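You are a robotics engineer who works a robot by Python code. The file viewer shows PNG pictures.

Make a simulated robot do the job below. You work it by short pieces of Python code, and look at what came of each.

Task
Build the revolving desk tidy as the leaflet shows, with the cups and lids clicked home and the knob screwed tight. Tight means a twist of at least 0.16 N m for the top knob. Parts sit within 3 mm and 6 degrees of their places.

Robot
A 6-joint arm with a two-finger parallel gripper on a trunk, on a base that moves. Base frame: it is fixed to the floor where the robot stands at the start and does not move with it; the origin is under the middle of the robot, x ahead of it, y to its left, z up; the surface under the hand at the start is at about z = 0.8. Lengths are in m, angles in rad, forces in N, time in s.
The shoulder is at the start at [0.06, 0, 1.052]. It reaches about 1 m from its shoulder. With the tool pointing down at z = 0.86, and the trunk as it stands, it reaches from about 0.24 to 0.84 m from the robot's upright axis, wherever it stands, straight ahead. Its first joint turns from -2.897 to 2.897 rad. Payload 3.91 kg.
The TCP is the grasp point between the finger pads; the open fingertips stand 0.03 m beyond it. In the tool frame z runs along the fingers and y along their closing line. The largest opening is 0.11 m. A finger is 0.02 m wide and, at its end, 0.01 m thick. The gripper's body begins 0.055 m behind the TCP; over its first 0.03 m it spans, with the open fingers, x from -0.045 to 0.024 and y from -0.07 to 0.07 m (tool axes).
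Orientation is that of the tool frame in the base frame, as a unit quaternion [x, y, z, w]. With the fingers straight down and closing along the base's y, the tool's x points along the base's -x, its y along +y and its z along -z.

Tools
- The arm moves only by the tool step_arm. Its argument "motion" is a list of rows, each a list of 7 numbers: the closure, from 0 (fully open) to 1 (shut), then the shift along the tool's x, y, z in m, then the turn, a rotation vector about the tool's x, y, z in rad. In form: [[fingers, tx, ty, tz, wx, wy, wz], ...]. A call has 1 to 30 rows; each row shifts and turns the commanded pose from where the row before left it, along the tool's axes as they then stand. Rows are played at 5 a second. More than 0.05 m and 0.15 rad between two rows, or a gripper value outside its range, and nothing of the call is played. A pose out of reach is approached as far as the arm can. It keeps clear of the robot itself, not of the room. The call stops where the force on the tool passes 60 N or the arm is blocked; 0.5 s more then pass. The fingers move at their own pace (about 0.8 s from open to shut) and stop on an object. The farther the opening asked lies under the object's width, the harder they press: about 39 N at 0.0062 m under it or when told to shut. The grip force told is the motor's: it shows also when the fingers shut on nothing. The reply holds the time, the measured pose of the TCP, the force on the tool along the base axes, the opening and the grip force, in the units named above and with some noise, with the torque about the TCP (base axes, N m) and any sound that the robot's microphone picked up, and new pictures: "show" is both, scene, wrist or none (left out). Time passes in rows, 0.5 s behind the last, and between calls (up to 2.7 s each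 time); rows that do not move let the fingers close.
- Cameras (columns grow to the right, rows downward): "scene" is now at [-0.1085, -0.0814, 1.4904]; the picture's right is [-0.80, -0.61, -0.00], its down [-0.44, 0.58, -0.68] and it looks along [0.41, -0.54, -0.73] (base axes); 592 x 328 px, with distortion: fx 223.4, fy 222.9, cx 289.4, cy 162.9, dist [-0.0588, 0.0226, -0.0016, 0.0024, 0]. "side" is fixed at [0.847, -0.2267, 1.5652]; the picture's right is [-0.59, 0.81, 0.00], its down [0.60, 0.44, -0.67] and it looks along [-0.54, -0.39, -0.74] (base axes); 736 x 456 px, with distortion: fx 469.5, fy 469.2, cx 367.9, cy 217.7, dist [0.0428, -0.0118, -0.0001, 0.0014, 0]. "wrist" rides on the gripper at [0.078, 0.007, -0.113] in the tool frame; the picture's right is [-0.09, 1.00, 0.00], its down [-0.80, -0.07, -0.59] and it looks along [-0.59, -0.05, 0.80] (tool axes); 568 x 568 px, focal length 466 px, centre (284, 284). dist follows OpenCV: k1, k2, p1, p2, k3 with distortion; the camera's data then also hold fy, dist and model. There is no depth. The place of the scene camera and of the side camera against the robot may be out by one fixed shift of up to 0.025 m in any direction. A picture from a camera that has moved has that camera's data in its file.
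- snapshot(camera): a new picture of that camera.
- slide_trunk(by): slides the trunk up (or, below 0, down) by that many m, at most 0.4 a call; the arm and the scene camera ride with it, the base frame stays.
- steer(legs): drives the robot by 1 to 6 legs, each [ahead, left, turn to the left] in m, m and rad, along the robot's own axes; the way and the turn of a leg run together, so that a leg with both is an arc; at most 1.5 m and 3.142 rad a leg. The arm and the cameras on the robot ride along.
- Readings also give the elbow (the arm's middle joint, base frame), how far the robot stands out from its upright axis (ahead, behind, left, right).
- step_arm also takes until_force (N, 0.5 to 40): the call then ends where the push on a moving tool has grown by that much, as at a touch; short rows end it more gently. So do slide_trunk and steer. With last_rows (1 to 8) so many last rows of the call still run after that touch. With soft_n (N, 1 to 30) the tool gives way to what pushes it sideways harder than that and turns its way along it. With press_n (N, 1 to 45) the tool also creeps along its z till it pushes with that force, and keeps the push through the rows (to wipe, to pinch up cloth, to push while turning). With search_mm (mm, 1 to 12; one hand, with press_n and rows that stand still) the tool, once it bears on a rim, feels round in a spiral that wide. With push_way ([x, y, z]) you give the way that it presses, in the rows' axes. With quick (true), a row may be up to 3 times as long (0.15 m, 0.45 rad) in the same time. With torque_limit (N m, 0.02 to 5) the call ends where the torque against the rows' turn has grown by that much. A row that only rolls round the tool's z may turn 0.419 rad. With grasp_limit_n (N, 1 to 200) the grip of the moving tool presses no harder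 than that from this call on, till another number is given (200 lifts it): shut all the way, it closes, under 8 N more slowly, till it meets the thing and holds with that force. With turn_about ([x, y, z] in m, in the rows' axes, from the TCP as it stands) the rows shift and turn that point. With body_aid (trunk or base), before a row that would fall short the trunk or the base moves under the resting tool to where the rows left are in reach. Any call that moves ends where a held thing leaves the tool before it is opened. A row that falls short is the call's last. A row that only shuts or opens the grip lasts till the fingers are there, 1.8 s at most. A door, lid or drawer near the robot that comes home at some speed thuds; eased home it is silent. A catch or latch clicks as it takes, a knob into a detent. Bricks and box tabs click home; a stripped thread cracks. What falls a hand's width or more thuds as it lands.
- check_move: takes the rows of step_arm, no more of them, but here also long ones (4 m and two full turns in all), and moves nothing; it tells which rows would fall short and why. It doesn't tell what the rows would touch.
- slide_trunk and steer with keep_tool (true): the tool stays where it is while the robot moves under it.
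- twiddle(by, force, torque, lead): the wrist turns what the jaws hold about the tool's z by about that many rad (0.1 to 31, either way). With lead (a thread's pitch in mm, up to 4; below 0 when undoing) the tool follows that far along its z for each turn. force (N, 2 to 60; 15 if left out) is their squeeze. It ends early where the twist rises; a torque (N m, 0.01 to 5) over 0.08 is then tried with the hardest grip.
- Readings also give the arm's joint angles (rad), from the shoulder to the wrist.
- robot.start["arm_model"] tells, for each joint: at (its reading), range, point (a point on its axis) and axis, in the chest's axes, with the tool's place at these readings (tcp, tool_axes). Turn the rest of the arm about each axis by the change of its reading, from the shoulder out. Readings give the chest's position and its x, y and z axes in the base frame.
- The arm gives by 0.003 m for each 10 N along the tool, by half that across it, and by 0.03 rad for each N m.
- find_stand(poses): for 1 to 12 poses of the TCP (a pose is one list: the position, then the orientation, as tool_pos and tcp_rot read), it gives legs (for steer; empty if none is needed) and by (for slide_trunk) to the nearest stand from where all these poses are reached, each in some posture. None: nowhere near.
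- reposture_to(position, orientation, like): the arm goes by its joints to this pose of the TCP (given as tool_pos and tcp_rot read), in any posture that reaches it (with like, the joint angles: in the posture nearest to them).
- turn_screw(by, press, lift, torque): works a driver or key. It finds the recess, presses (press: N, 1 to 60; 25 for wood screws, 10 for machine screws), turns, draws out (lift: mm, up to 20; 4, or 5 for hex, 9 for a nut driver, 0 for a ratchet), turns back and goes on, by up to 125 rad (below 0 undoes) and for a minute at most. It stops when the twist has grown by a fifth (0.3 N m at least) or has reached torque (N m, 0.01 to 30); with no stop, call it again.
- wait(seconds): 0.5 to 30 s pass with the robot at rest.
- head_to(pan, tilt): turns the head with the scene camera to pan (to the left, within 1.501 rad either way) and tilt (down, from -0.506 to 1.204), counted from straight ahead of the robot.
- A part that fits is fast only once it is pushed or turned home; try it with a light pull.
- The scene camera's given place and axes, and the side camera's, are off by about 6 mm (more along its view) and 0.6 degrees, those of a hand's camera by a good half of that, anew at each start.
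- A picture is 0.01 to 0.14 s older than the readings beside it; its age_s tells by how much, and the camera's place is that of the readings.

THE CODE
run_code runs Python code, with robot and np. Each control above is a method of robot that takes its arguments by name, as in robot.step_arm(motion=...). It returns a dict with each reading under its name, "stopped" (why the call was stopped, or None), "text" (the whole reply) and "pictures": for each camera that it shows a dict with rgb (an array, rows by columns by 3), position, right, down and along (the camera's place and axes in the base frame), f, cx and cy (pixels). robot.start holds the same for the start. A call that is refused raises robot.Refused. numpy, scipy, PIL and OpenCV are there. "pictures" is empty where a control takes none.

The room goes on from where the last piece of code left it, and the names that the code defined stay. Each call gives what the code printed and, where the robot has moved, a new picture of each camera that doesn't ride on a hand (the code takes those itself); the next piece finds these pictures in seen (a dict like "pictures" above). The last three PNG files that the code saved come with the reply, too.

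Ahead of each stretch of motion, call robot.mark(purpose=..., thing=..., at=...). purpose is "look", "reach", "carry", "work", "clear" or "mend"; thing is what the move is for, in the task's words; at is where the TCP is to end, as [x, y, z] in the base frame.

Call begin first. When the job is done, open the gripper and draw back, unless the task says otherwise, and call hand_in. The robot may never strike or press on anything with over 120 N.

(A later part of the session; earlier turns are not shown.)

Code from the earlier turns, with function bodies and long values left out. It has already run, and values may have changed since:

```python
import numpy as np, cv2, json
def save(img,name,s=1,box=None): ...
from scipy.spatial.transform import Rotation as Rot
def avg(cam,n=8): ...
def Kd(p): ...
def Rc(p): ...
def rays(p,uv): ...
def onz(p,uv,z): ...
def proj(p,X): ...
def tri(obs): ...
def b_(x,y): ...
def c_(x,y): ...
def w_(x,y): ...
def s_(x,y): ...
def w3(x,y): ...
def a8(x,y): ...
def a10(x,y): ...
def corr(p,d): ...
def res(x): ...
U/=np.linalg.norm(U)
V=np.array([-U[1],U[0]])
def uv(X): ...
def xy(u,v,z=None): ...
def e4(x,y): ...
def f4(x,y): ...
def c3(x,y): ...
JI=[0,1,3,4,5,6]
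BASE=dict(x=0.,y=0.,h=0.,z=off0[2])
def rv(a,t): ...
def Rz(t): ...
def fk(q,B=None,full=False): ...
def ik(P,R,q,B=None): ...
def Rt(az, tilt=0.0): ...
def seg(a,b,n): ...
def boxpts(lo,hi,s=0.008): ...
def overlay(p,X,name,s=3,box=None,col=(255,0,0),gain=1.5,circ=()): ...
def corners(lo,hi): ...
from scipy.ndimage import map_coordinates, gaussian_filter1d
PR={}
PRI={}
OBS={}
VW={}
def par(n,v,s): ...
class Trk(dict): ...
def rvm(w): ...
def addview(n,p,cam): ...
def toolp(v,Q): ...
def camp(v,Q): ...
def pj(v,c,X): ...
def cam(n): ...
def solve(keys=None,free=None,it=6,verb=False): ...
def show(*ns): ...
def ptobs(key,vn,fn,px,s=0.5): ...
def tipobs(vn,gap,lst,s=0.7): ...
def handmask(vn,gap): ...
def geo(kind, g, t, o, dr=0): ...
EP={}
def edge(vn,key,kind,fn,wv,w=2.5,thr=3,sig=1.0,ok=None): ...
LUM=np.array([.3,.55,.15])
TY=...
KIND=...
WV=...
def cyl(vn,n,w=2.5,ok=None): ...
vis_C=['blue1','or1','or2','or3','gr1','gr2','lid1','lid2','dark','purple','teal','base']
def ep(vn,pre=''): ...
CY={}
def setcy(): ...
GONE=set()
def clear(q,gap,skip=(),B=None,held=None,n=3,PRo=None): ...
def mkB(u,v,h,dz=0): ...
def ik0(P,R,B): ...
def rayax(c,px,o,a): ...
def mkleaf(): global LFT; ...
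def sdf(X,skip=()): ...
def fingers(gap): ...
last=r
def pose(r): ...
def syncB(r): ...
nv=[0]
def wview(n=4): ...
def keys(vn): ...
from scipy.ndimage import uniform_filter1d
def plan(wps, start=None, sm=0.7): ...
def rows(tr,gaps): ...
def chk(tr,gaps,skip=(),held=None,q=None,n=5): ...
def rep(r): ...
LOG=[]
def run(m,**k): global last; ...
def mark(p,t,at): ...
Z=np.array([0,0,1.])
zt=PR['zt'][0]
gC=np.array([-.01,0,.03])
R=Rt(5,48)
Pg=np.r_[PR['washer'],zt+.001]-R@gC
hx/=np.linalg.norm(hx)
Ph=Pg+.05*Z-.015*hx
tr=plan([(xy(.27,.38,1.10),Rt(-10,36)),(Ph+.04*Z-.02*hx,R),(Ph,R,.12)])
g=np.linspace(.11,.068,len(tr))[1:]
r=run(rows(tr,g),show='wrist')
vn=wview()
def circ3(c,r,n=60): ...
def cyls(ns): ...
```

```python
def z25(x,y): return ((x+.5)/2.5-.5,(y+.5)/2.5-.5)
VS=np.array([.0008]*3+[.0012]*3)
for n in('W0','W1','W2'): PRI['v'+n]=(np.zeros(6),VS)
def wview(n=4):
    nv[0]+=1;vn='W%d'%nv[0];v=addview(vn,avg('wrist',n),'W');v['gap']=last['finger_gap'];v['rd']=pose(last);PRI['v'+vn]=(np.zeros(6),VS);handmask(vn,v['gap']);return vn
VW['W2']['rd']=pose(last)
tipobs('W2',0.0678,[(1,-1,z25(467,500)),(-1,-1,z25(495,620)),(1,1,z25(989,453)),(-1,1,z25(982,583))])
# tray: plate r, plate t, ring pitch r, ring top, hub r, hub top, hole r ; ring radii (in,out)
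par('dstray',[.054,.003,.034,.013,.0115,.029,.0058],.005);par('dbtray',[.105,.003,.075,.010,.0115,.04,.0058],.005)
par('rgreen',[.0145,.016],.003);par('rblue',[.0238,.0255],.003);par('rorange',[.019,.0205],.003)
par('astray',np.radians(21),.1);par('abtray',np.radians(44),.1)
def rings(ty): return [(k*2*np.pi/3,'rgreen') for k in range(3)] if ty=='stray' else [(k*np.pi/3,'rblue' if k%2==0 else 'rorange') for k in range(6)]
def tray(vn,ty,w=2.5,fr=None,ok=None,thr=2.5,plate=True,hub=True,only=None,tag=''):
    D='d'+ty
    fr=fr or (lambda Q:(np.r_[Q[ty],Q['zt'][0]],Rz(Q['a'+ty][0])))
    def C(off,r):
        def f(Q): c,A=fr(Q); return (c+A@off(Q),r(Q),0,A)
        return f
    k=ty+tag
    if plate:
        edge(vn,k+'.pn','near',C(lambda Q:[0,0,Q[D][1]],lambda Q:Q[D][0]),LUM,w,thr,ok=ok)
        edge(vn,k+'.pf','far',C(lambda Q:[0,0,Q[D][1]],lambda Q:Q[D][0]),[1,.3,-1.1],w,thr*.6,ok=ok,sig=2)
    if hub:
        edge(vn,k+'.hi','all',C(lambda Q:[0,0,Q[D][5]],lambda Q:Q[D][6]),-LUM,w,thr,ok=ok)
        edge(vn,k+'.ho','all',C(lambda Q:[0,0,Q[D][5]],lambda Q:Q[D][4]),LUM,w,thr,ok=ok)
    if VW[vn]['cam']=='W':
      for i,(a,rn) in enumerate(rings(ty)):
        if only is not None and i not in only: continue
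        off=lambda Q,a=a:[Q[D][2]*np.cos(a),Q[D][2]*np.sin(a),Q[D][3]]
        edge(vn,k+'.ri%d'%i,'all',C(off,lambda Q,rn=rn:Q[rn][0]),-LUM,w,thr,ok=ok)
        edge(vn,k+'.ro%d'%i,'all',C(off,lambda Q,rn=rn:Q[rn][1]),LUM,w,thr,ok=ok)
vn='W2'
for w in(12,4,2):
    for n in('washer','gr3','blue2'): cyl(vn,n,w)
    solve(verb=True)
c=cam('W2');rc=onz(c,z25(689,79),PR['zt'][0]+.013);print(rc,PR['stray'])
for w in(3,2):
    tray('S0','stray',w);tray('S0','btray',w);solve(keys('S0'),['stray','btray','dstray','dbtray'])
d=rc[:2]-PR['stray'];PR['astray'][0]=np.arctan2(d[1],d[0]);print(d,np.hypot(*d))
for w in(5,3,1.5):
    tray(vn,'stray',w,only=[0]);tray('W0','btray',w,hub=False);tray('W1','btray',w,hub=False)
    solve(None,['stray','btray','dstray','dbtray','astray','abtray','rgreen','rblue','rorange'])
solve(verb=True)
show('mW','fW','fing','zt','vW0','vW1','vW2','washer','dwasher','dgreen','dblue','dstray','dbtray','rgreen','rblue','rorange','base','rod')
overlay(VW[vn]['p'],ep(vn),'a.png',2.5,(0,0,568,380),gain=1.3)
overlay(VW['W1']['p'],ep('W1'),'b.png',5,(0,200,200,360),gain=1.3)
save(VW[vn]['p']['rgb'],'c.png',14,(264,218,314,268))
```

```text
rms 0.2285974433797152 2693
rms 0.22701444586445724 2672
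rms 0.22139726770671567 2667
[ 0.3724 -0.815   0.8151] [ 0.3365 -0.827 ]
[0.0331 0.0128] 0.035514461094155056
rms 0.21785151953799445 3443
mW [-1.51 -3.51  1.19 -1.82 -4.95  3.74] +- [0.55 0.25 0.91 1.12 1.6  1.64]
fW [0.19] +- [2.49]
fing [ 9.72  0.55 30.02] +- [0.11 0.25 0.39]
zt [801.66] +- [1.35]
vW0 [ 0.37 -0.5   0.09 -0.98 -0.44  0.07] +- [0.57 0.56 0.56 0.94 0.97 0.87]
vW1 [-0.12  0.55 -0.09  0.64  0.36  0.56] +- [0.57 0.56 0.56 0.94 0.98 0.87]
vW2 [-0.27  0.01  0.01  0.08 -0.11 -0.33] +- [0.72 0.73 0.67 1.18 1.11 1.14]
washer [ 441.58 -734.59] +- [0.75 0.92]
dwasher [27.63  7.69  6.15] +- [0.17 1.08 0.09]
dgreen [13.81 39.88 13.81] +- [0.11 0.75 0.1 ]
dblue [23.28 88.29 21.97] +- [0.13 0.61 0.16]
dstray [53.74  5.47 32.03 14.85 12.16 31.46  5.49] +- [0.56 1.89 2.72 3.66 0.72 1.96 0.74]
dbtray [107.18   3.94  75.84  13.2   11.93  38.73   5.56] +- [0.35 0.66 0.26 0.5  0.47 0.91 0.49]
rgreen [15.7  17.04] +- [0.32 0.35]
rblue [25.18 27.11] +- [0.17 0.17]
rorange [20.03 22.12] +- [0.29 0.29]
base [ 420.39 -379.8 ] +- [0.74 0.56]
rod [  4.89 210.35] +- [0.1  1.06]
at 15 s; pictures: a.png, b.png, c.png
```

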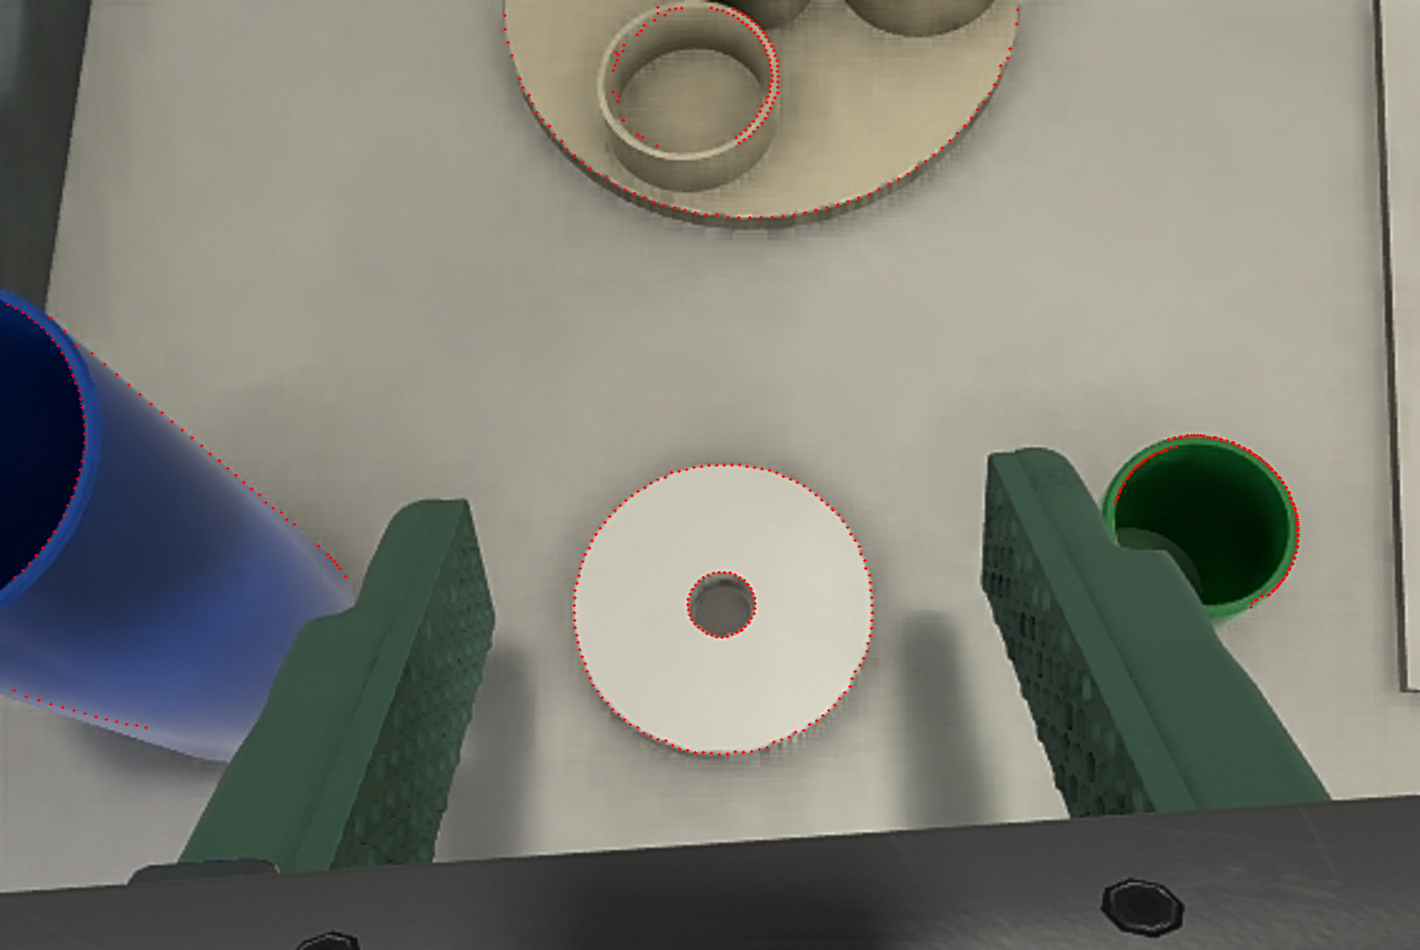

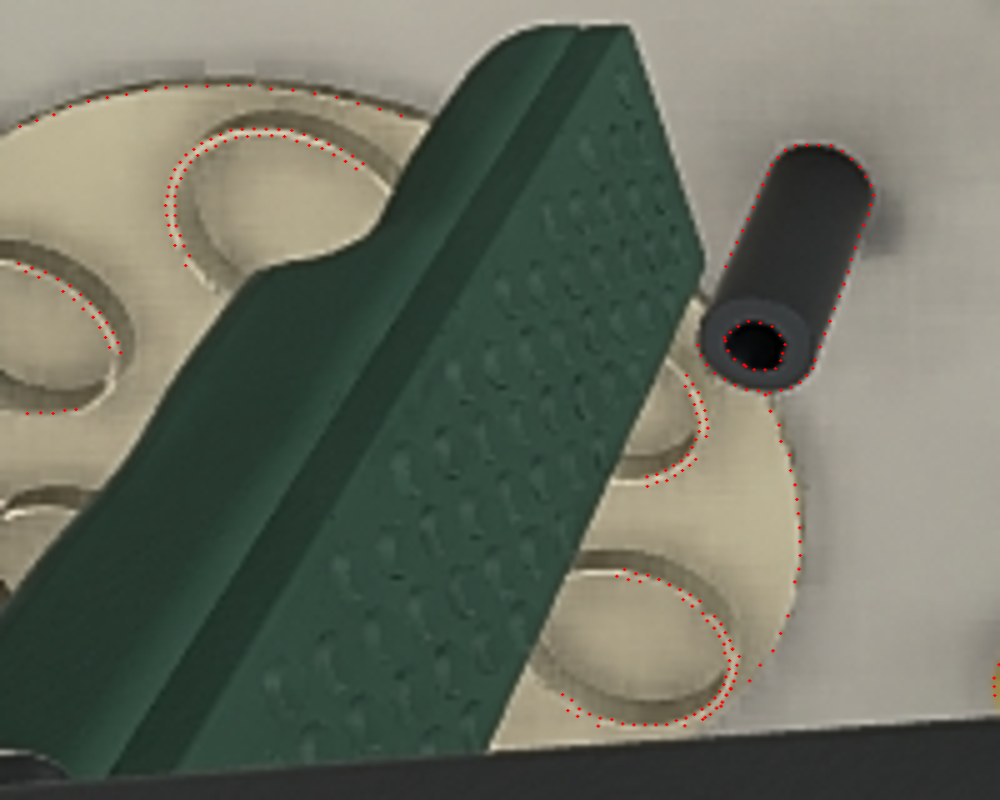

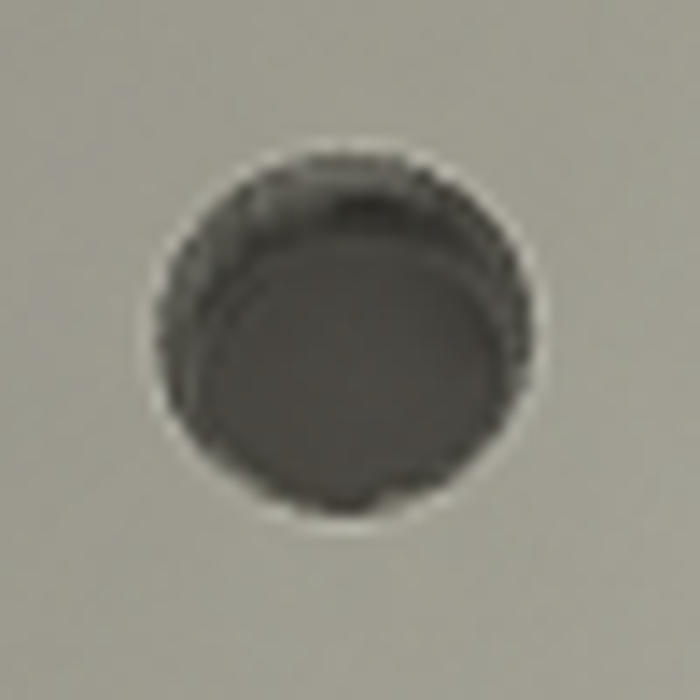

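```python
from scipy.ndimage import gaussian_filter
CO=dict(col=None,sh=np.zeros(2))
import re
def edge(vn,key,kind,fn,wv,w=2.5,thr=3,sig=1.0,ok=None):
    v=VW[vn];c=camp(v,PR);g=fn(PR);A=g[3] if len(g)>3 else np.eye(3);d=A.T@(c[0]-g[0]);a0=np.arctan2(d[1],d[0]);h=np.arccos(min(1,g[1]/np.hypot(d[0],d[1])))
    sc=v['p']['f']/np.linalg.norm(d); n=int(np.clip(g[1]*sc*3,16,120)); OBS.pop((vn,key),None);EP.pop((vn,key),None)
    if ((np.asarray(g[0])-c[0])@c[1])[2]<0.02: return
    if kind=='all': t=np.linspace(0,2*np.pi,n,endpoint=False)
    elif kind=='near':
        if h<0.3: return
        t=a0+np.linspace(-h+.08,h-.08,n//2)
    elif kind=='far': t=a0+np.linspace(h+.03,2*np.pi-h-.03,n//2)
    else:
        if h<0.3: return
        L=np.linalg.norm(np.diff(pj(v,c,[g[0],g[0]+A[:,2]*g[2]]),axis=0)); m=int(np.clip(L/2.5,1,30)); f=(np.arange(m)+.5)/m; t=np.r_[np.c_[f,np.ones(m)],np.c_[f,-np.ones(m)]]
    X=geo(kind,g,t,c[0]);p0=pj(v,c,X); tg=pj(v,c,geo(kind,g,t+(1e-3 if kind!='side' else [1e-3,0]),c[0]))-p0
    nn=np.c_[tg[:,1],-tg[:,0]];nn/=np.linalg.norm(nn,axis=1)[:,None]; nn*=np.sign(((pj(v,c,geo(kind,g,t,c[0],1e-5))-p0)*nn).sum(1))[:,None]
    im=np.asarray(v['p']['rgb'],np.float32);Hh,Ww=im.shape[:2];p0=p0+CO['sh']
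    k=(p0[:,0]>3)&(p0[:,0]<Ww-4)&(p0[:,1]>3)&(p0[:,1]<Hh-4)
    if 'mask' in v: k[k]=v['mask'][p0[k,1].round().astype(int),p0[k,0].round().astype(int)]==0
    for on,(cc,rr,z0,z1) in v.get('occ',{}).items():
        if key.split('.')[0]==on: continue
        D=c[0]-X;t0=np.clip((z0-X[:,2])/D[:,2],0,1);t1=np.clip((z1-X[:,2])/D[:,2],0,1);tt=np.clip(((cc-X[:,:2])*D[:,:2]).sum(1)/(D[:,:2]**2).sum(1),t0,t1)
        k&=~((t1>.012)&(np.linalg.norm(X[:,:2]+tt[:,None]*D[:,:2]-cc,axis=1)<rr+.001))
    if ok is not None: k&=ok(p0,X)
    if k.sum()<2: return
    t,p0,nn=t[k],p0[k],nn[k]
    if CO['col'] is not None: CO['col'].append((p0,nn,wv));return
    s=np.arange(-w-2,w+2.01,.1); S=p0[:,None]+nn[:,None]*s[None,:,None]
    pr=np.stack([map_coordinates(im[...,ch],[S[...,1],S[...,0]],order=1,mode='nearest') for ch in range(3)],-1)
    gr=gaussian_filter1d(pr,5,axis=1,order=1)*10
    G=np.linalg.norm(gr,axis=2)/1.73 if wv is None else -(gr@np.array(wv,float))
    pk=np.zeros_like(G);pk[:,1:-1]=(G[:,1:-1]>G[:,:-2])&(G[:,1:-1]>=G[:,2:]);sco=pk*G*(np.abs(s)<=w)*np.exp(-.5*(s/w)**2)
    j=sco.argmax(1);k=sco.max(1)>thr
    if k.sum()<2: return
    t,nn=t[k],nn[k];e=p0[k]+nn*s[j[k]][:,None];EP[(vn,key)]=e
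    bn='b'+v['cam']+re.sub(r'\d','',key).replace('.top','.o').replace('.bot','.o').replace('.side','.o')
    if bn not in PR: par(bn,0,.2 if v['cam']=='W' else .6)
    def f(Q):
        c=camp(v,Q); return (((pj(v,c,geo(kind,fn(Q),t,c[0]))-e)*nn).sum(1)+Q[bn][0])/sig
    f.c=0.6/sig; OBS[(vn,key)]=f
def coarse(vn,fun,rng=16):
    CO['col']=[];CO['sh']=np.zeros(2)
    try: fun();L=CO['col']
    finally: CO['col']=None
    if not L: return
    im=np.asarray(VW[vn]['p']['rgb'],np.float32);g=np.arange(-rng,rng+.1,.5);sx,sy=[a.ravel() for a in np.meshgrid(g,g)];sc=np.zeros(len(sx))
    for p0,nn,wv in L:
        F=im@np.array(LUM if wv is None else wv,np.float32);gx=gaussian_filter(F,1,order=(0,1));gy=gaussian_filter(F,1,order=(1,0));co=[p0[:,1]+sy[:,None],p0[:,0]+sx[:,None]]
        d=-(map_coordinates(gx,co,order=1)*nn[:,0]+map_coordinates(gy,co,order=1)*nn[:,1]);sc+=np.tanh((np.abs(d) if wv is None else d)/10).sum(1)
    j=sc.argmax();CO['sh']=np.array([sx[j],sy[j]])
    try: fun()
    finally: s=CO['sh'];CO['sh']=np.zeros(2)
    return s
PR['dgreen'][:]=[.015,.04,.0135];PR['dblue'][[0,2]]=[.0235,.022];PR['dorange'][[0,2]]=[.0185,.017];PR['rgreen'][:]=[.0165,.018];PR['dstray'][2]=.034
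print(coarse('W2',lambda:cyl('W2','gr3',2)),coarse('W2',lambda:cyl('W2','blue2',2)),coarse('W2',lambda:tray('W2','stray',2,only=[0],plate=False,hub=False)))
for v_ in('W0','W1'): print(coarse(v_,lambda:tray(v_,'btray',2,plate=False,hub=False),6))
for i in range(2):
    for n in KIND: cyl('S0',n,1.5)
    for n in vis_C: cyl('C0',n,1.2)
    tray('S0','stray',1.5);tray('S0','btray',1.5)
    for v_ in('W0','W1'):
        for n in('base','or1','lid1','lid2','purple','dark'): cyl(v_,n,1.5)
        if i: tray(v_,'btray',1.5,hub=False)
    if i:
        for n in('washer','gr3','blue2'): cyl('W2',n,2)
        tray('W2','stray',2,only=[0])
    solve(verb=True)
show('mW','fW','fing','zt','vW2','washer',*['d'+k for k in TY],'dstray','dbtray','rgreen','rblue','rorange','base','rod')
overlay(VW[vn]['p'],ep(vn),'a.png',2.5,(0,0,568,380),gain=1.3)
```

```text
[-3.  1.] [-0.5 -0.5] [ 0. -3.]
[0.  0.5]
[0.  0.5]
rms 0.20555149486910454 3516
rms 0.20477640225658003 3514
mW [-1.79 -3.59  0.93 -2.32 -2.65  3.68] +- [0.55 0.25 0.91 1.11 1.6  1.62]
fW [0.31] +- [2.51]
fing [ 9.72  0.56 30.01] +- [0.11 0.25 0.39]
zt [800.03] +- [1.37]
vW2 [-0.23  0.08  0.07  0.08 -0.03 -0.19] +- [0.72 0.73 0.68 1.17 1.11 1.14]
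washer [ 441.34 -734.87] +- [0.75 0.93]
dblue [23.44 89.35 21.96] +- [0.16 0.63 0.19]
dorange [18.66 59.42 17.15] +- [0.17 0.5  0.17]
dgreen [14.72 40.04 13.3 ] +- [0.13 0.75 0.12]
dlid [17.76  8.99  0.  ] +- [0.23 0.66 5.  ]
ddark [11.63 61.37  5.94] +- [0.25 0.55 0.36]
dpurple [11.68 33.41  5.9 ] +- [0.29 0.5  0.34]
dteal [17.54  9.11  5.86] +- [1.39 1.2  1.5 ]
dwasher [27.78  8.38  6.19] +- [0.2  1.1  0.13]
dbase [74.28 10.38  0.  ] +- [0.3  0.66 5.  ]
dstray [54.75  3.3  33.96 14.07 11.91 29.2   5.65] +- [0.75 2.75 2.87 3.83 1.6  2.49 1.58]
dbtray [107.41   4.07  75.98  13.27  11.94  39.12   5.54] +- [0.43 0.76 0.26 0.52 1.19 0.93 1.2 ]
rgreen [16.69 18.06] +- [0.35 0.37]
rblue [25.24 27.04] +- [0.29 0.29]
rorange [20.13 22.1 ] +- [0.36 0.37]
base [ 420.07 -379.77] +- [0.74 0.57]
rod [  4.89 211.7 ] +- [0.1  1.07]
at 15 s; pictures: a.png
```

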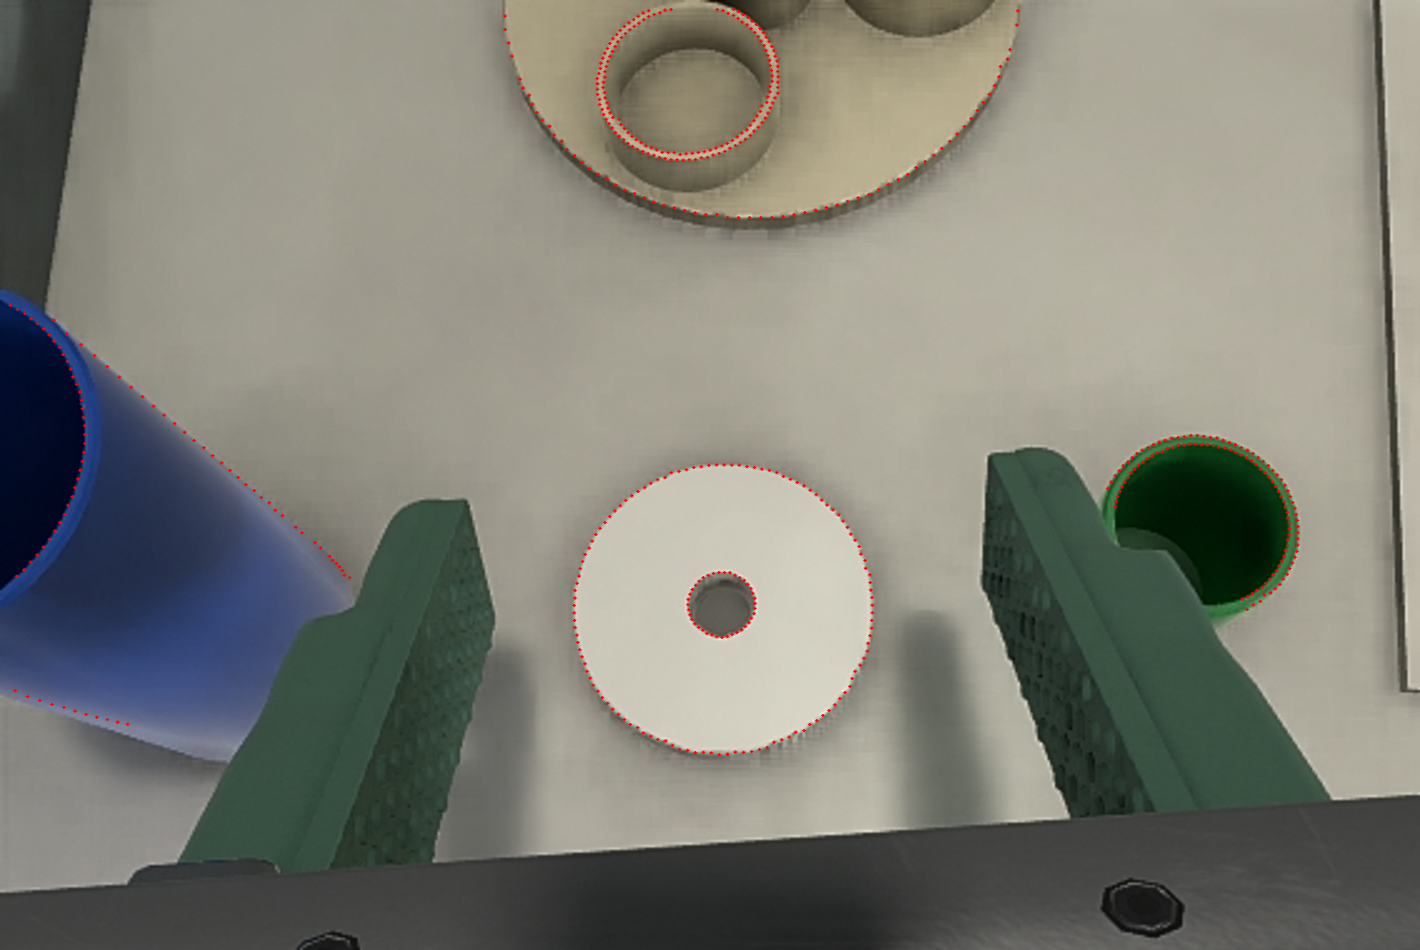

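```python
setcy();mkleaf();zt=PR['zt'][0]
def cur(vn): return toolp(VW[vn],PR)
R=Rt(5,48);Pg=np.r_[PR['washer'],zt+.0012]-R@gC
tr=plan([(Pg+.02*Z,R,.09),(Pg,R,.05)],cur('W2'),sm=.4);chk(tr,.068,('washer',))
mark('reach','white washer',Pg)
r=run(rows(tr,.068)+[[1-.068/.11,0,0,0,0,0,0],[1,0,0,0,0,0,0]],grasp_limit_n=20)
vn=wview();print(vn,cur(vn)[0]-Pg)
save(np.clip(VW[vn]['p']['rgb']*1.3,0,255),'a.png',2.5,(0,0,568,380))
```

```text
rows 7 ikerr 0.0000 maxdq 0.03 minq6 1.08 q [-0.32  1.32  1.23 -0.97  1.08 -0.67] [(1, 'fing-table', 6), (11, 'fing-gr3', 4), (22, 'fing-blue2', 3), (25, 'body-btray', 6), (31, 'fing-btray', 6)]
t 17.6 P [ 0.4501 -0.7227  0.8269] F [1.2, 0.6, 2.6] M [-0.05, -0.02, 0.04] gap 0.0548 18.0 stop None ['mean force: [0.49, 0.37, 2.55]', "joints allow a turn about the tool's z of: [3.665, -2.269]"]
W3 [-0.0001 -0.0006 -0.0004]
at 18 s; pictures: scene, side, a.png
```

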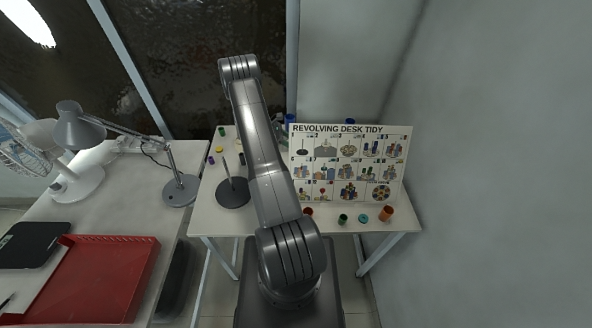

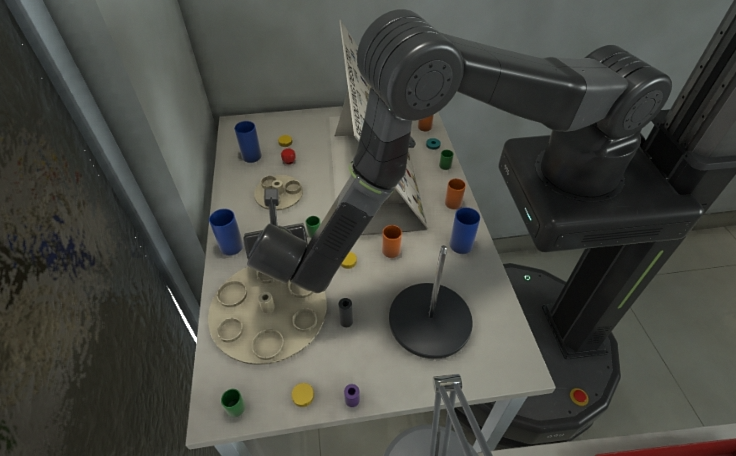

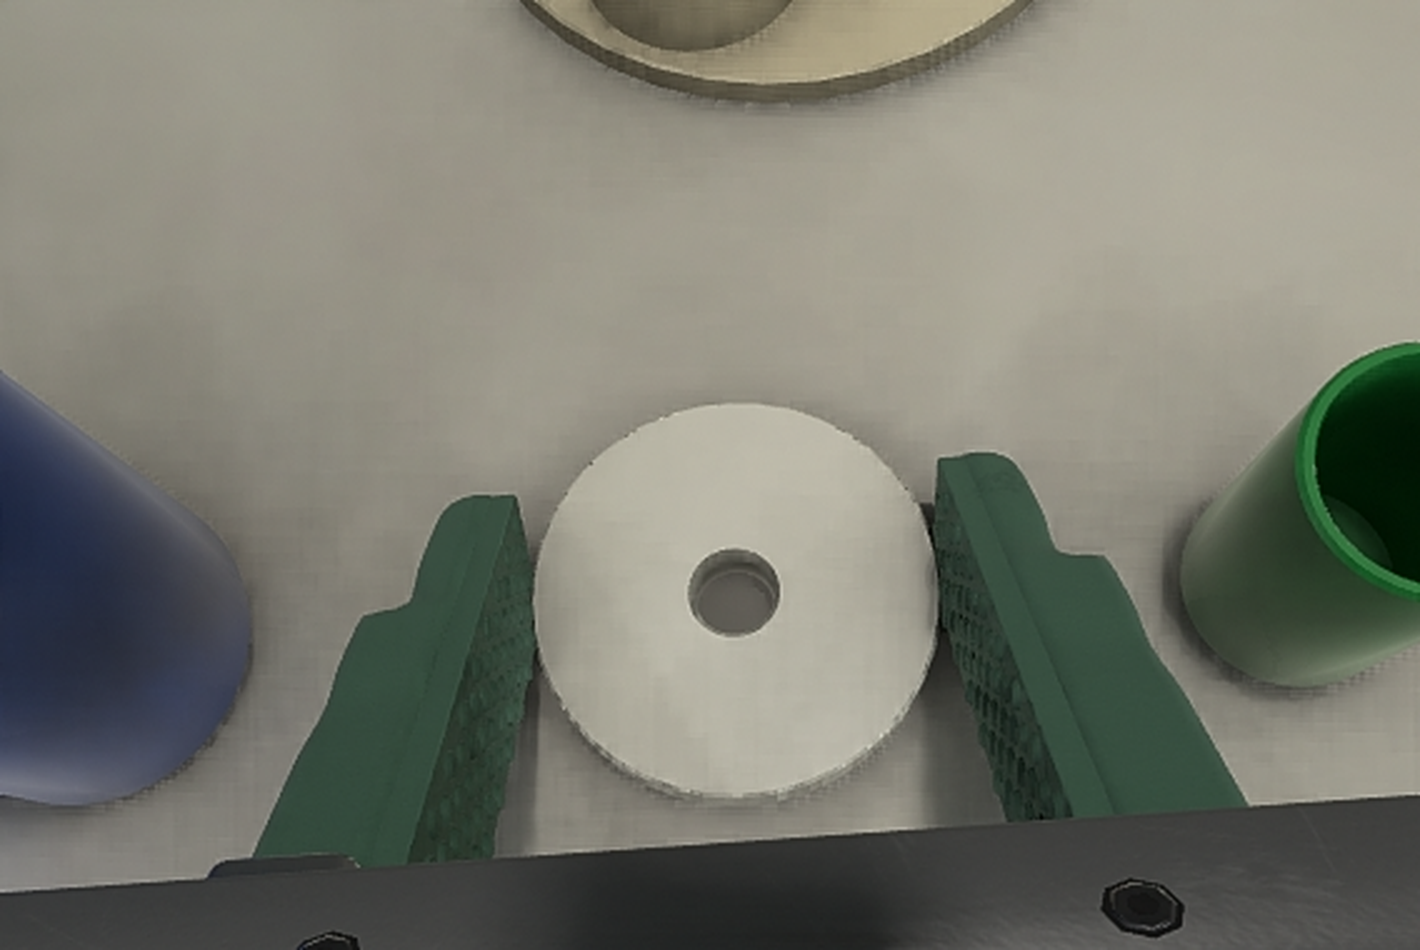

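```python
def fitcyl(vn,n,rng=14,ok=None):
    s=coarse(vn,lambda:cyl(vn,n,2.5,ok),rng);return s
def gripped(vn,n):
    # the part still stands on the table, centred by the fingers
    m=n+'G';KIND2[m]=KIND[n];par(m,PR[n],.004);v=VW[vn];D='d'+KIND[n]
    def f(Q):
        P,R=toolp(v,Q);return np.array([(np.r_[Q[m],P[2]+(R@[0,0,.025])[2]]-P)@R[:,1]/.00015])
    OBS[(vn,'centred')]=f;solve([(vn,'centred')],[m]);return m
KIND2={}
def cyl(vn,n,w=2.5,ok=None,fr=None,ty=None,parts='tbsi'):
    ty=ty or KIND.get(n) or KIND2[n];D='d'+ty;wv=WV[ty]
    fr=fr or (lambda Q:(np.r_[Q[n],Q['zt'][0]],np.eye(3)))
    def C(hf,ri):
        def f(Q): c,A=fr(Q);return (c+A[:,2]*hf*Q[D][1],Q[D][ri],Q[D][1],A)
        return f
    if 't' in parts: edge(vn,n+'.top','all' if ty=='washer' else 'far',C(1,0),wv,w,ok=ok)
    if ty!='washer':
        if 'b' in parts: edge(vn,n+'.bot','near',C(0,0),wv,w,ok=ok)
        if 's' in parts: edge(vn,n+'.side','side',C(0,0),wv,w,ok=ok)
    if TY[ty][2]>0 and 'i' in parts: edge(vn,n+'.in','all',C(1,2),-LUM,w,ok=ok)
    if ty in('lid','teal') and VW[vn]['cam']=='W' and 't' in parts: edge(vn,n+'.crease','near',C(1,0),LUM,w,ok=ok)
vn='W3';m=gripped(vn,'washer')
print([fitcyl(vn,n,8) for n in(m,'gr3','blue2')]);tray(vn,'stray',3,only=[],hub=False)
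tipobs(vn,0.0548,[(1,-1,z25(516,496)),(1,1,z25(938,459))])
solve(verb=True)
for n in(m,'gr3','blue2'): cyl(vn,n,2)
solve(verb=True)
show('mW','fW','fing','zt','vW2','vW3','washer',m,'dwasher','base','rod')
def inhand(vn,c):
    P,R=cur(vn);return R.T@(c-P),R.T.copy()
hc,hA=inhand(vn,np.r_[PR[m],PR['zt'][0]]);print(hc,hA[:,2],(cur(vn)[0]+cur(vn)[1]@gC)[2]-PR['zt'][0])
overlay(VW[vn]['p'],ep(vn),'a.png',2.5,(0,0,568,380),gain=1.3)
GONE.add('washer');CY.pop('washer');setcy();zt=PR['zt'][0]
def heldpts(hc,hA,segs):
    return np.concatenate([circ3([0,0,z],r,24 if r<.04 else 60) for r,z0,z1 in segs for z in np.linspace(z0,z1,max(2,int((z1-z0)/.01)+1))])@hA.T+hc
def upright(R,hA):
    a=R@hA[:,2];w=np.cross(a,Z);return rvm(w/np.linalg.norm(w)*np.arccos(np.clip(a[2],-1,1)))@R if np.linalg.norm(w)>1e-9 else R
HP=heldpts(hc,hA,[(.028,0,.008)])
for az in(15,25,35,45,55):
    R=Rt(az,48);q,e=ik0(np.r_[PR['base'],zt+.02]-R@hc,R,BASE);print(az,np.round(q[JI],2),clear(q,.066,('base','dome','table'),n=4))
```

```text
[array([0., 0.]), array([-1.,  1.]), array([0.5, 5. ])]
rms 0.22525137961077185 3900
rms 0.22438169669429756 3902
mW [-2.13 -3.72  0.88 -2.98 -0.61  3.21] +- [0.5  0.22 0.84 1.06 1.38 1.44]
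fW [-0.61] +- [2.39]
fing [ 9.68  0.57 30.  ] +- [0.1  0.21 0.39]
zt [799.53] +- [1.12]
vW2 [-0.01  0.21  0.17  0.32  0.31  0.73] +- [0.53 0.53 0.53 1.14 1.08 0.98]
vW3 [-0.28 -0.05 -0.13 -0.56  0.08 -0.97] +- [0.53 0.54 0.54 1.09 1.14 1.01]
washer [ 441.34 -734.93] +- [0.59 0.71]
washerG [ 441.31 -735.26] +- [0.59 0.7 ]
dwasher [27.83  8.51  6.22] +- [0.19 0.99 0.08]
base [ 419.5  -379.57] +- [0.65 0.55]
rod [  4.88 212.6 ] +- [0.1  0.99]
[-0.0113 -0.0001  0.0305] [ 0.7449 -0.0009 -0.6672] 0.001250072694926052
15 [-1.03  1.14  1.69 -0.68  1.07 -0.26] [(21, 'cam-rod'), (25, 'arm-lamp1'), (28, 'fing-rod'), (30, 'arm-lamp2')]
25 [-1.05  1.13  1.78 -0.84  0.98 -0.23] [(21, 'cam-rod'), (28, 'fing-rod'), (35, 'body-rod'), (47, 'body-base')]
35 [-1.06  1.12  1.88 -1.04  0.9  -0.17] [(21, 'cam-rod'), (28, 'fing-rod'), (35, 'body-rod'), (47, 'body-base')]
45 [-1.05  1.11  1.98 -1.29  0.85 -0.07] [(21, 'cam-rod'), (28, 'fing-rod'), (35, 'body-rod'), (47, 'body-base')]
55 [-1.01  1.1   2.07 -1.57  0.84  0.04] [(21, 'cam-rod'), (28, 'fing-rod'), (35, 'body-rod'), (47, 'body-base')]
at 18 s; pictures: a.png
```

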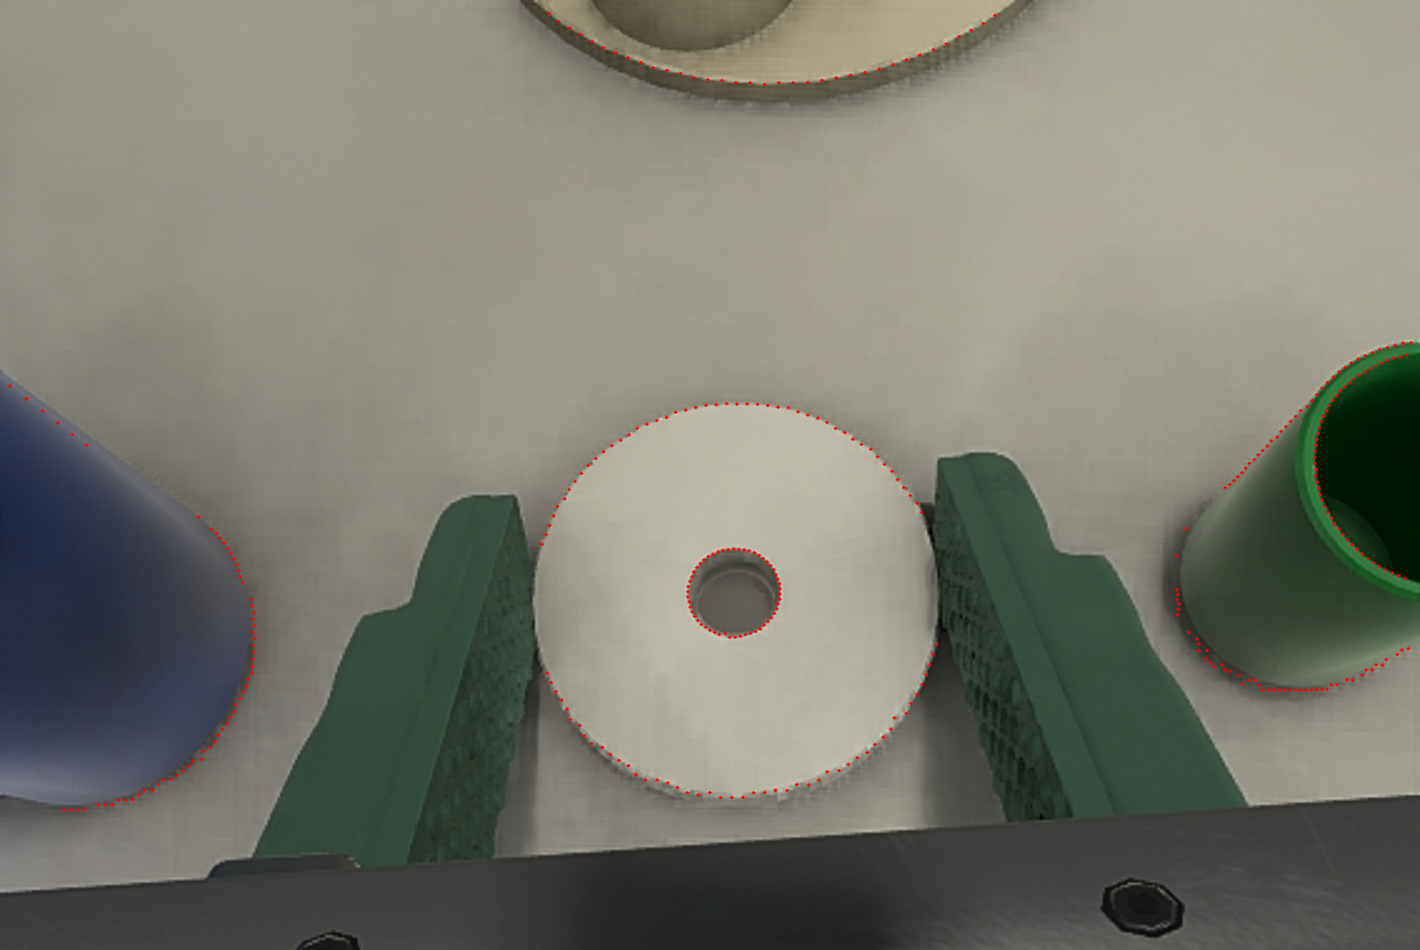

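```python
CH=dict(blue=[-.7,-.3,1],orange=[1,-.3,-.7],green=[-.7,1.2,-.5],lid=[.5,.5,-1],teal=[-1,.5,.5],purple=[.3,-1,.7])
def cyl(vn,n,w=2.5,ok=None,fr=None,ty=None,parts='tbsi'):
    ty=ty or KIND.get(n) or KIND2[n];D='d'+ty;wv=WV[ty];isW=VW[vn]['cam']=='W'
    fr=fr or (lambda Q:(np.r_[Q[n],Q['zt'][0]],np.eye(3)))
    def C(hf,ri):
        def f(Q): c,A=fr(Q);return (c+A[:,2]*hf*Q[D][1],Q[D][ri],Q[D][1],A)
        return f
    if 't' in parts: edge(vn,n+'.top','all' if ty=='washer' else 'far',C(1,0),wv,w,ok=ok)
    if ty!='washer':
        c2=isW and ty in CH
        if 'b' in parts: edge(vn,n+'.bot','near',C(0,0),CH[ty] if c2 else wv,w,ok=ok,sig=3 if c2 else 1.5)
        if 's' in parts: edge(vn,n+'.side','side',C(0,0),wv,w,ok=ok,sig=1.5)
    if TY[ty][2]>0 and 'i' in parts: edge(vn,n+'.in','all',C(1,2),-LUM,w,ok=ok)
    if ty in('lid','teal') and isW and 't' in parts: edge(vn,n+'.crease','near',C(1,0),LUM,w,ok=ok,sig=2)
for n in('gr3','blue2'): cyl('W3',n,2)
def hdir(R): h=R[:,0]*[1,1,0];return h/np.linalg.norm(h)
P0,R0=cur('W3');R=upright(Rt(30,48),hA);ztop=zt+PR['rod'][1]
Ph=np.r_[PR['base'],ztop+.012]+.0046*hdir(R)-R@hc
tr=plan([(P0+.05*Z,R0,.12),(xy(.27,.39,1.03),Rt(12,48)),(Ph+.04*Z+np.r_[.03*V+.015*U,0],R),(Ph+.012*Z,R,.12),(Ph,R,.06)],(P0,R0))
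c=chk(tr,.055,('table',),HP)
if c>5:
    mark('carry','white washer',Ph);r=run(rows(tr,0));vn=wview();print(vn,cur(vn)[0]-Ph)
    overlay(cam(vn),np.r_[circ3(np.r_[PR['base'],ztop],.004,16),circ3(np.r_[PR['base'],zt+.01],.0743),circ3(cur(vn)[0]+cur(vn)[1]@hc+.0085*Z,.0278)],'a.png',2.5,(0,0,568,380),gain=1.3)
```

```text
rows 19 ikerr 0.0000 maxdq 0.09 minq6 1.09 q [-1.07  0.65  1.85 -0.75  1.26 -0.58] [(17, 'fing-gr3', 0), (23, 'held-rod', 18), (26, 'body-btray', 0), (27, 'fing-blue2', 0), (27, 'fing-rod', 18)]
t 22.6 P [ 0.4227 -0.3687  1.0499] F [-0.5, -0.5, -1.5] M [0.0, -0.01, -0.03] gap 0.0548 18.2 stop None ["joints allow a turn about the tool's z of: [3.491, -2.443]"]
W4 [ 0.0019  0.0014 -0.0014]
at 23 s; pictures: scene, side, a.png
```

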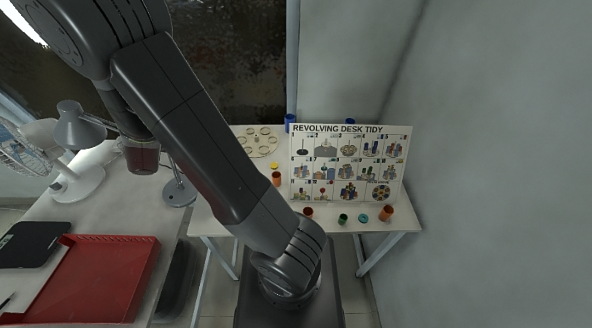

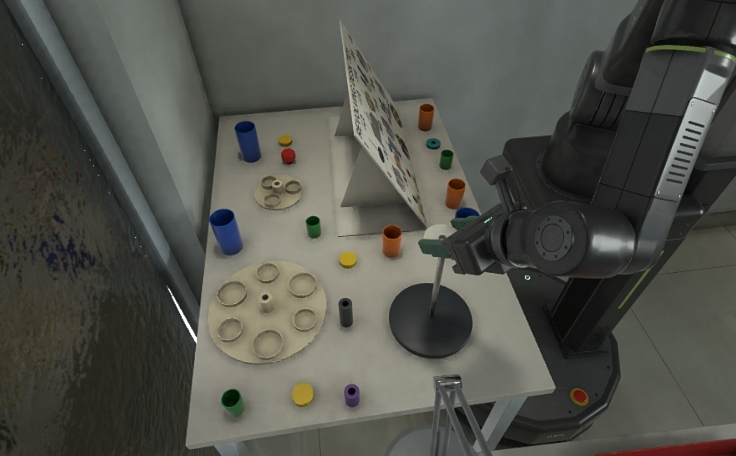

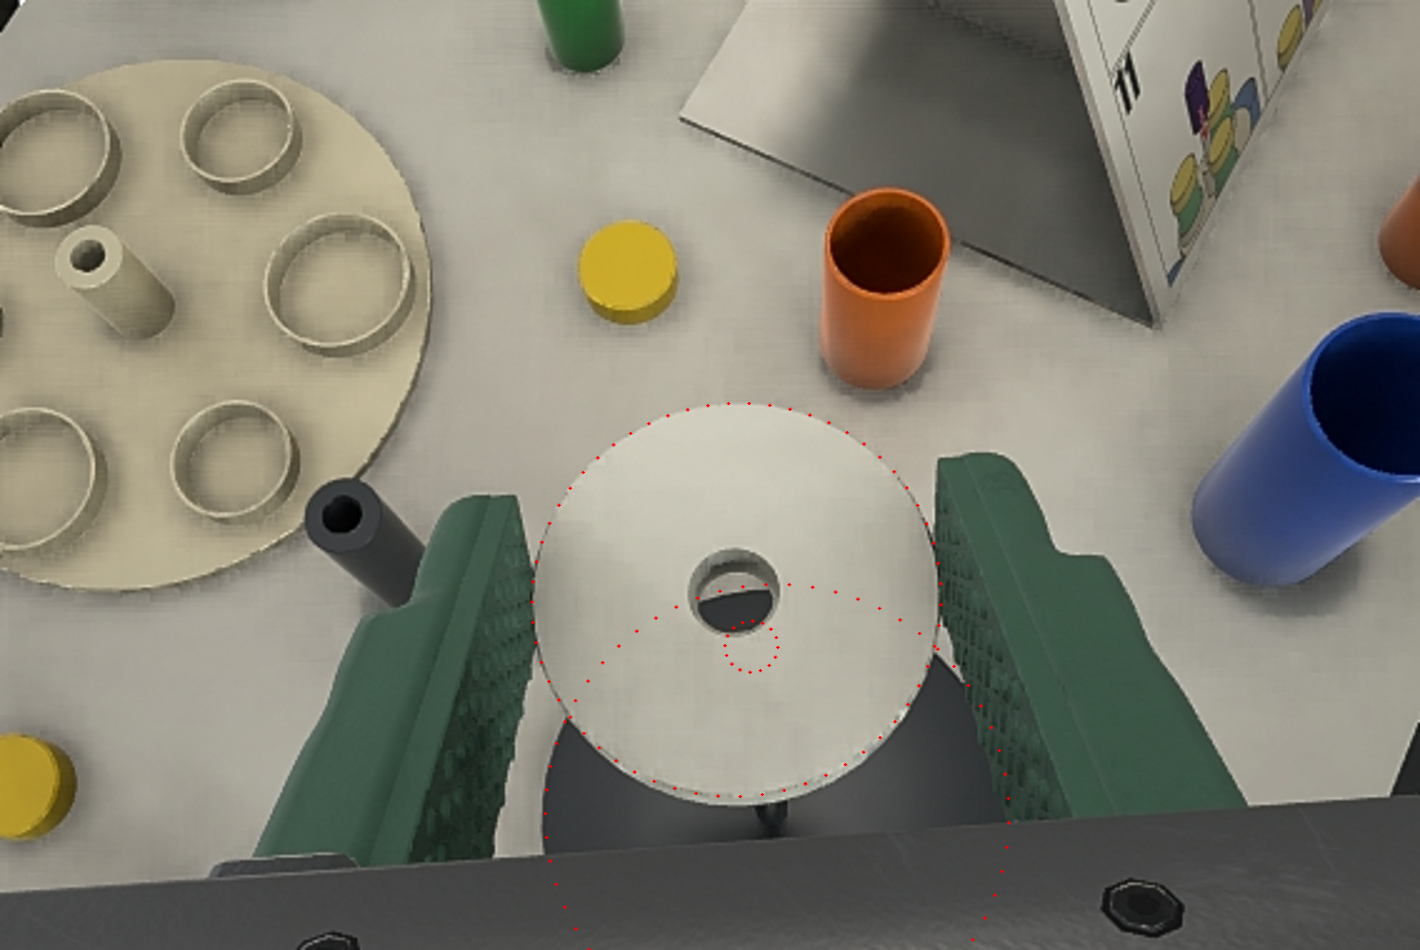

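```python
def maskheld(vn,HP,d=4):
    v=VW[vn];P,R=cur(vn);m=np.zeros((568,568),np.uint8)
    cv2.fillConvexPoly(m,cv2.convexHull(np.round(pj(v,camp(v,PR),HP@R.T+P)).astype(np.int32)),1)
    v['mask0']=v['mask'].copy();v['mask']=v['mask']|cv2.dilate(m,np.ones((2*d+1,2*d+1),np.uint8))
vn='W4';maskheld(vn,HP,3);VW[vn]['occ']={k:CY[k] for k in('dark',)}
ns=['base','or1','lid1','lid2','dark','blue1','gr3']
print([fitcyl(vn,n,6) for n in ns],coarse(vn,lambda:tray(vn,'btray',2),6))
solve(verb=True)
for n in ns: cyl(vn,n,1.5)
tray(vn,'btray',1.5);ptobs('lfBL',vn,lambda Q:Q['lfBL'],z25(1158,322),2)
solve(verb=True)
show('mW','fW','fing','zt','vW0','vW1','vW2','vW3','vW4','base','rod','dbtray','dwasher','rblue','rorange')
hc,hA=inhand('W3',np.r_[PR['washerG'],PR['zt'][0]]);P,R=cur(vn);print(P+R@hc-np.r_[PR['base'],PR['zt'][0]+PR['rod'][1]],R@hA[:,2])
overlay(VW[vn]['p'],ep(vn),'a.png',2.5,(0,0,568,380),gain=1.3)
zt=PR['zt'][0]
overlay(cam(vn),np.r_[circ3(np.r_[PR['base'],zt+.022],.005,24)],'b.png',14,(285,305,335,345),gain=2.5)
S=avg('side',4);addview('S1',S,'S')
overlay(cam('S1'),np.r_[circ3(P+R@hc+.0085*Z,.0278),circ3(P+R@hc+.0085*Z,.006,20),circ3(np.r_[PR['base'],zt+.022],.005,12)],'c.png',9,(400,215,480,325),gain=1.5)
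```

```text
[array([-1.5,  3.5]), array([-1. ,  2.5]), array([-0.5,  1.5]), array([-2.5,  2.5]), array([-1.5,  2. ]), array([0. , 1.5]), array([ 0. , -0.5])] [-1.   1.5]
rms 0.2146815334652853 5052
rms 0.20949410148092704 5029
mW [-2.26 -3.62  1.36 -2.8  -0.8   4.02] +- [0.45 0.19 0.79 0.93 1.01 1.25]
fW [0.49] +- [2.19]
fing [ 9.67  0.43 30.1 ] +- [0.1  0.2  0.38]
zt [798.95] +- [1.01]
vW0 [ 0.59 -0.18  0.24 -0.76 -0.98  0.14] +- [0.53 0.5  0.51 0.88 0.93 0.8 ]
vW1 [0.12 0.86 0.17 0.86 0.03 0.58] +- [0.53 0.49 0.51 0.88 0.94 0.8 ]
vW2 [-0.07  0.14  0.07  0.19 -0.31  0.05] +- [0.49 0.52 0.5  1.14 1.05 1.01]
vW3 [-0.09  0.02 -0.13 -0.05  0.26 -0.15] +- [0.5  0.53 0.54 1.14 1.16 1.06]
vW4 [-0.54 -0.75 -0.32 -1.1  -0.09 -0.25] +- [0.49 0.49 0.51 1.   0.97 0.87]
base [ 420.3  -379.29] +- [0.5  0.48]
rod [  4.89 212.34] +- [0.1  0.93]
dbtray [107.63   4.1   75.99  12.9   11.94  39.55   5.99] +- [0.32 0.53 0.18 0.4  0.25 0.43 0.3 ]
dwasher [27.86  8.18  6.23] +- [0.19 1.   0.08]
rblue [25.37 26.91] +- [0.2 0.2]
rorange [20.37 21.89] +- [0.2 0.2]
[-0.0007 -0.0044  0.0105] [-0.0045  0.0003  1.    ]
at 23 s; pictures: a.png, b.png, c.png
```

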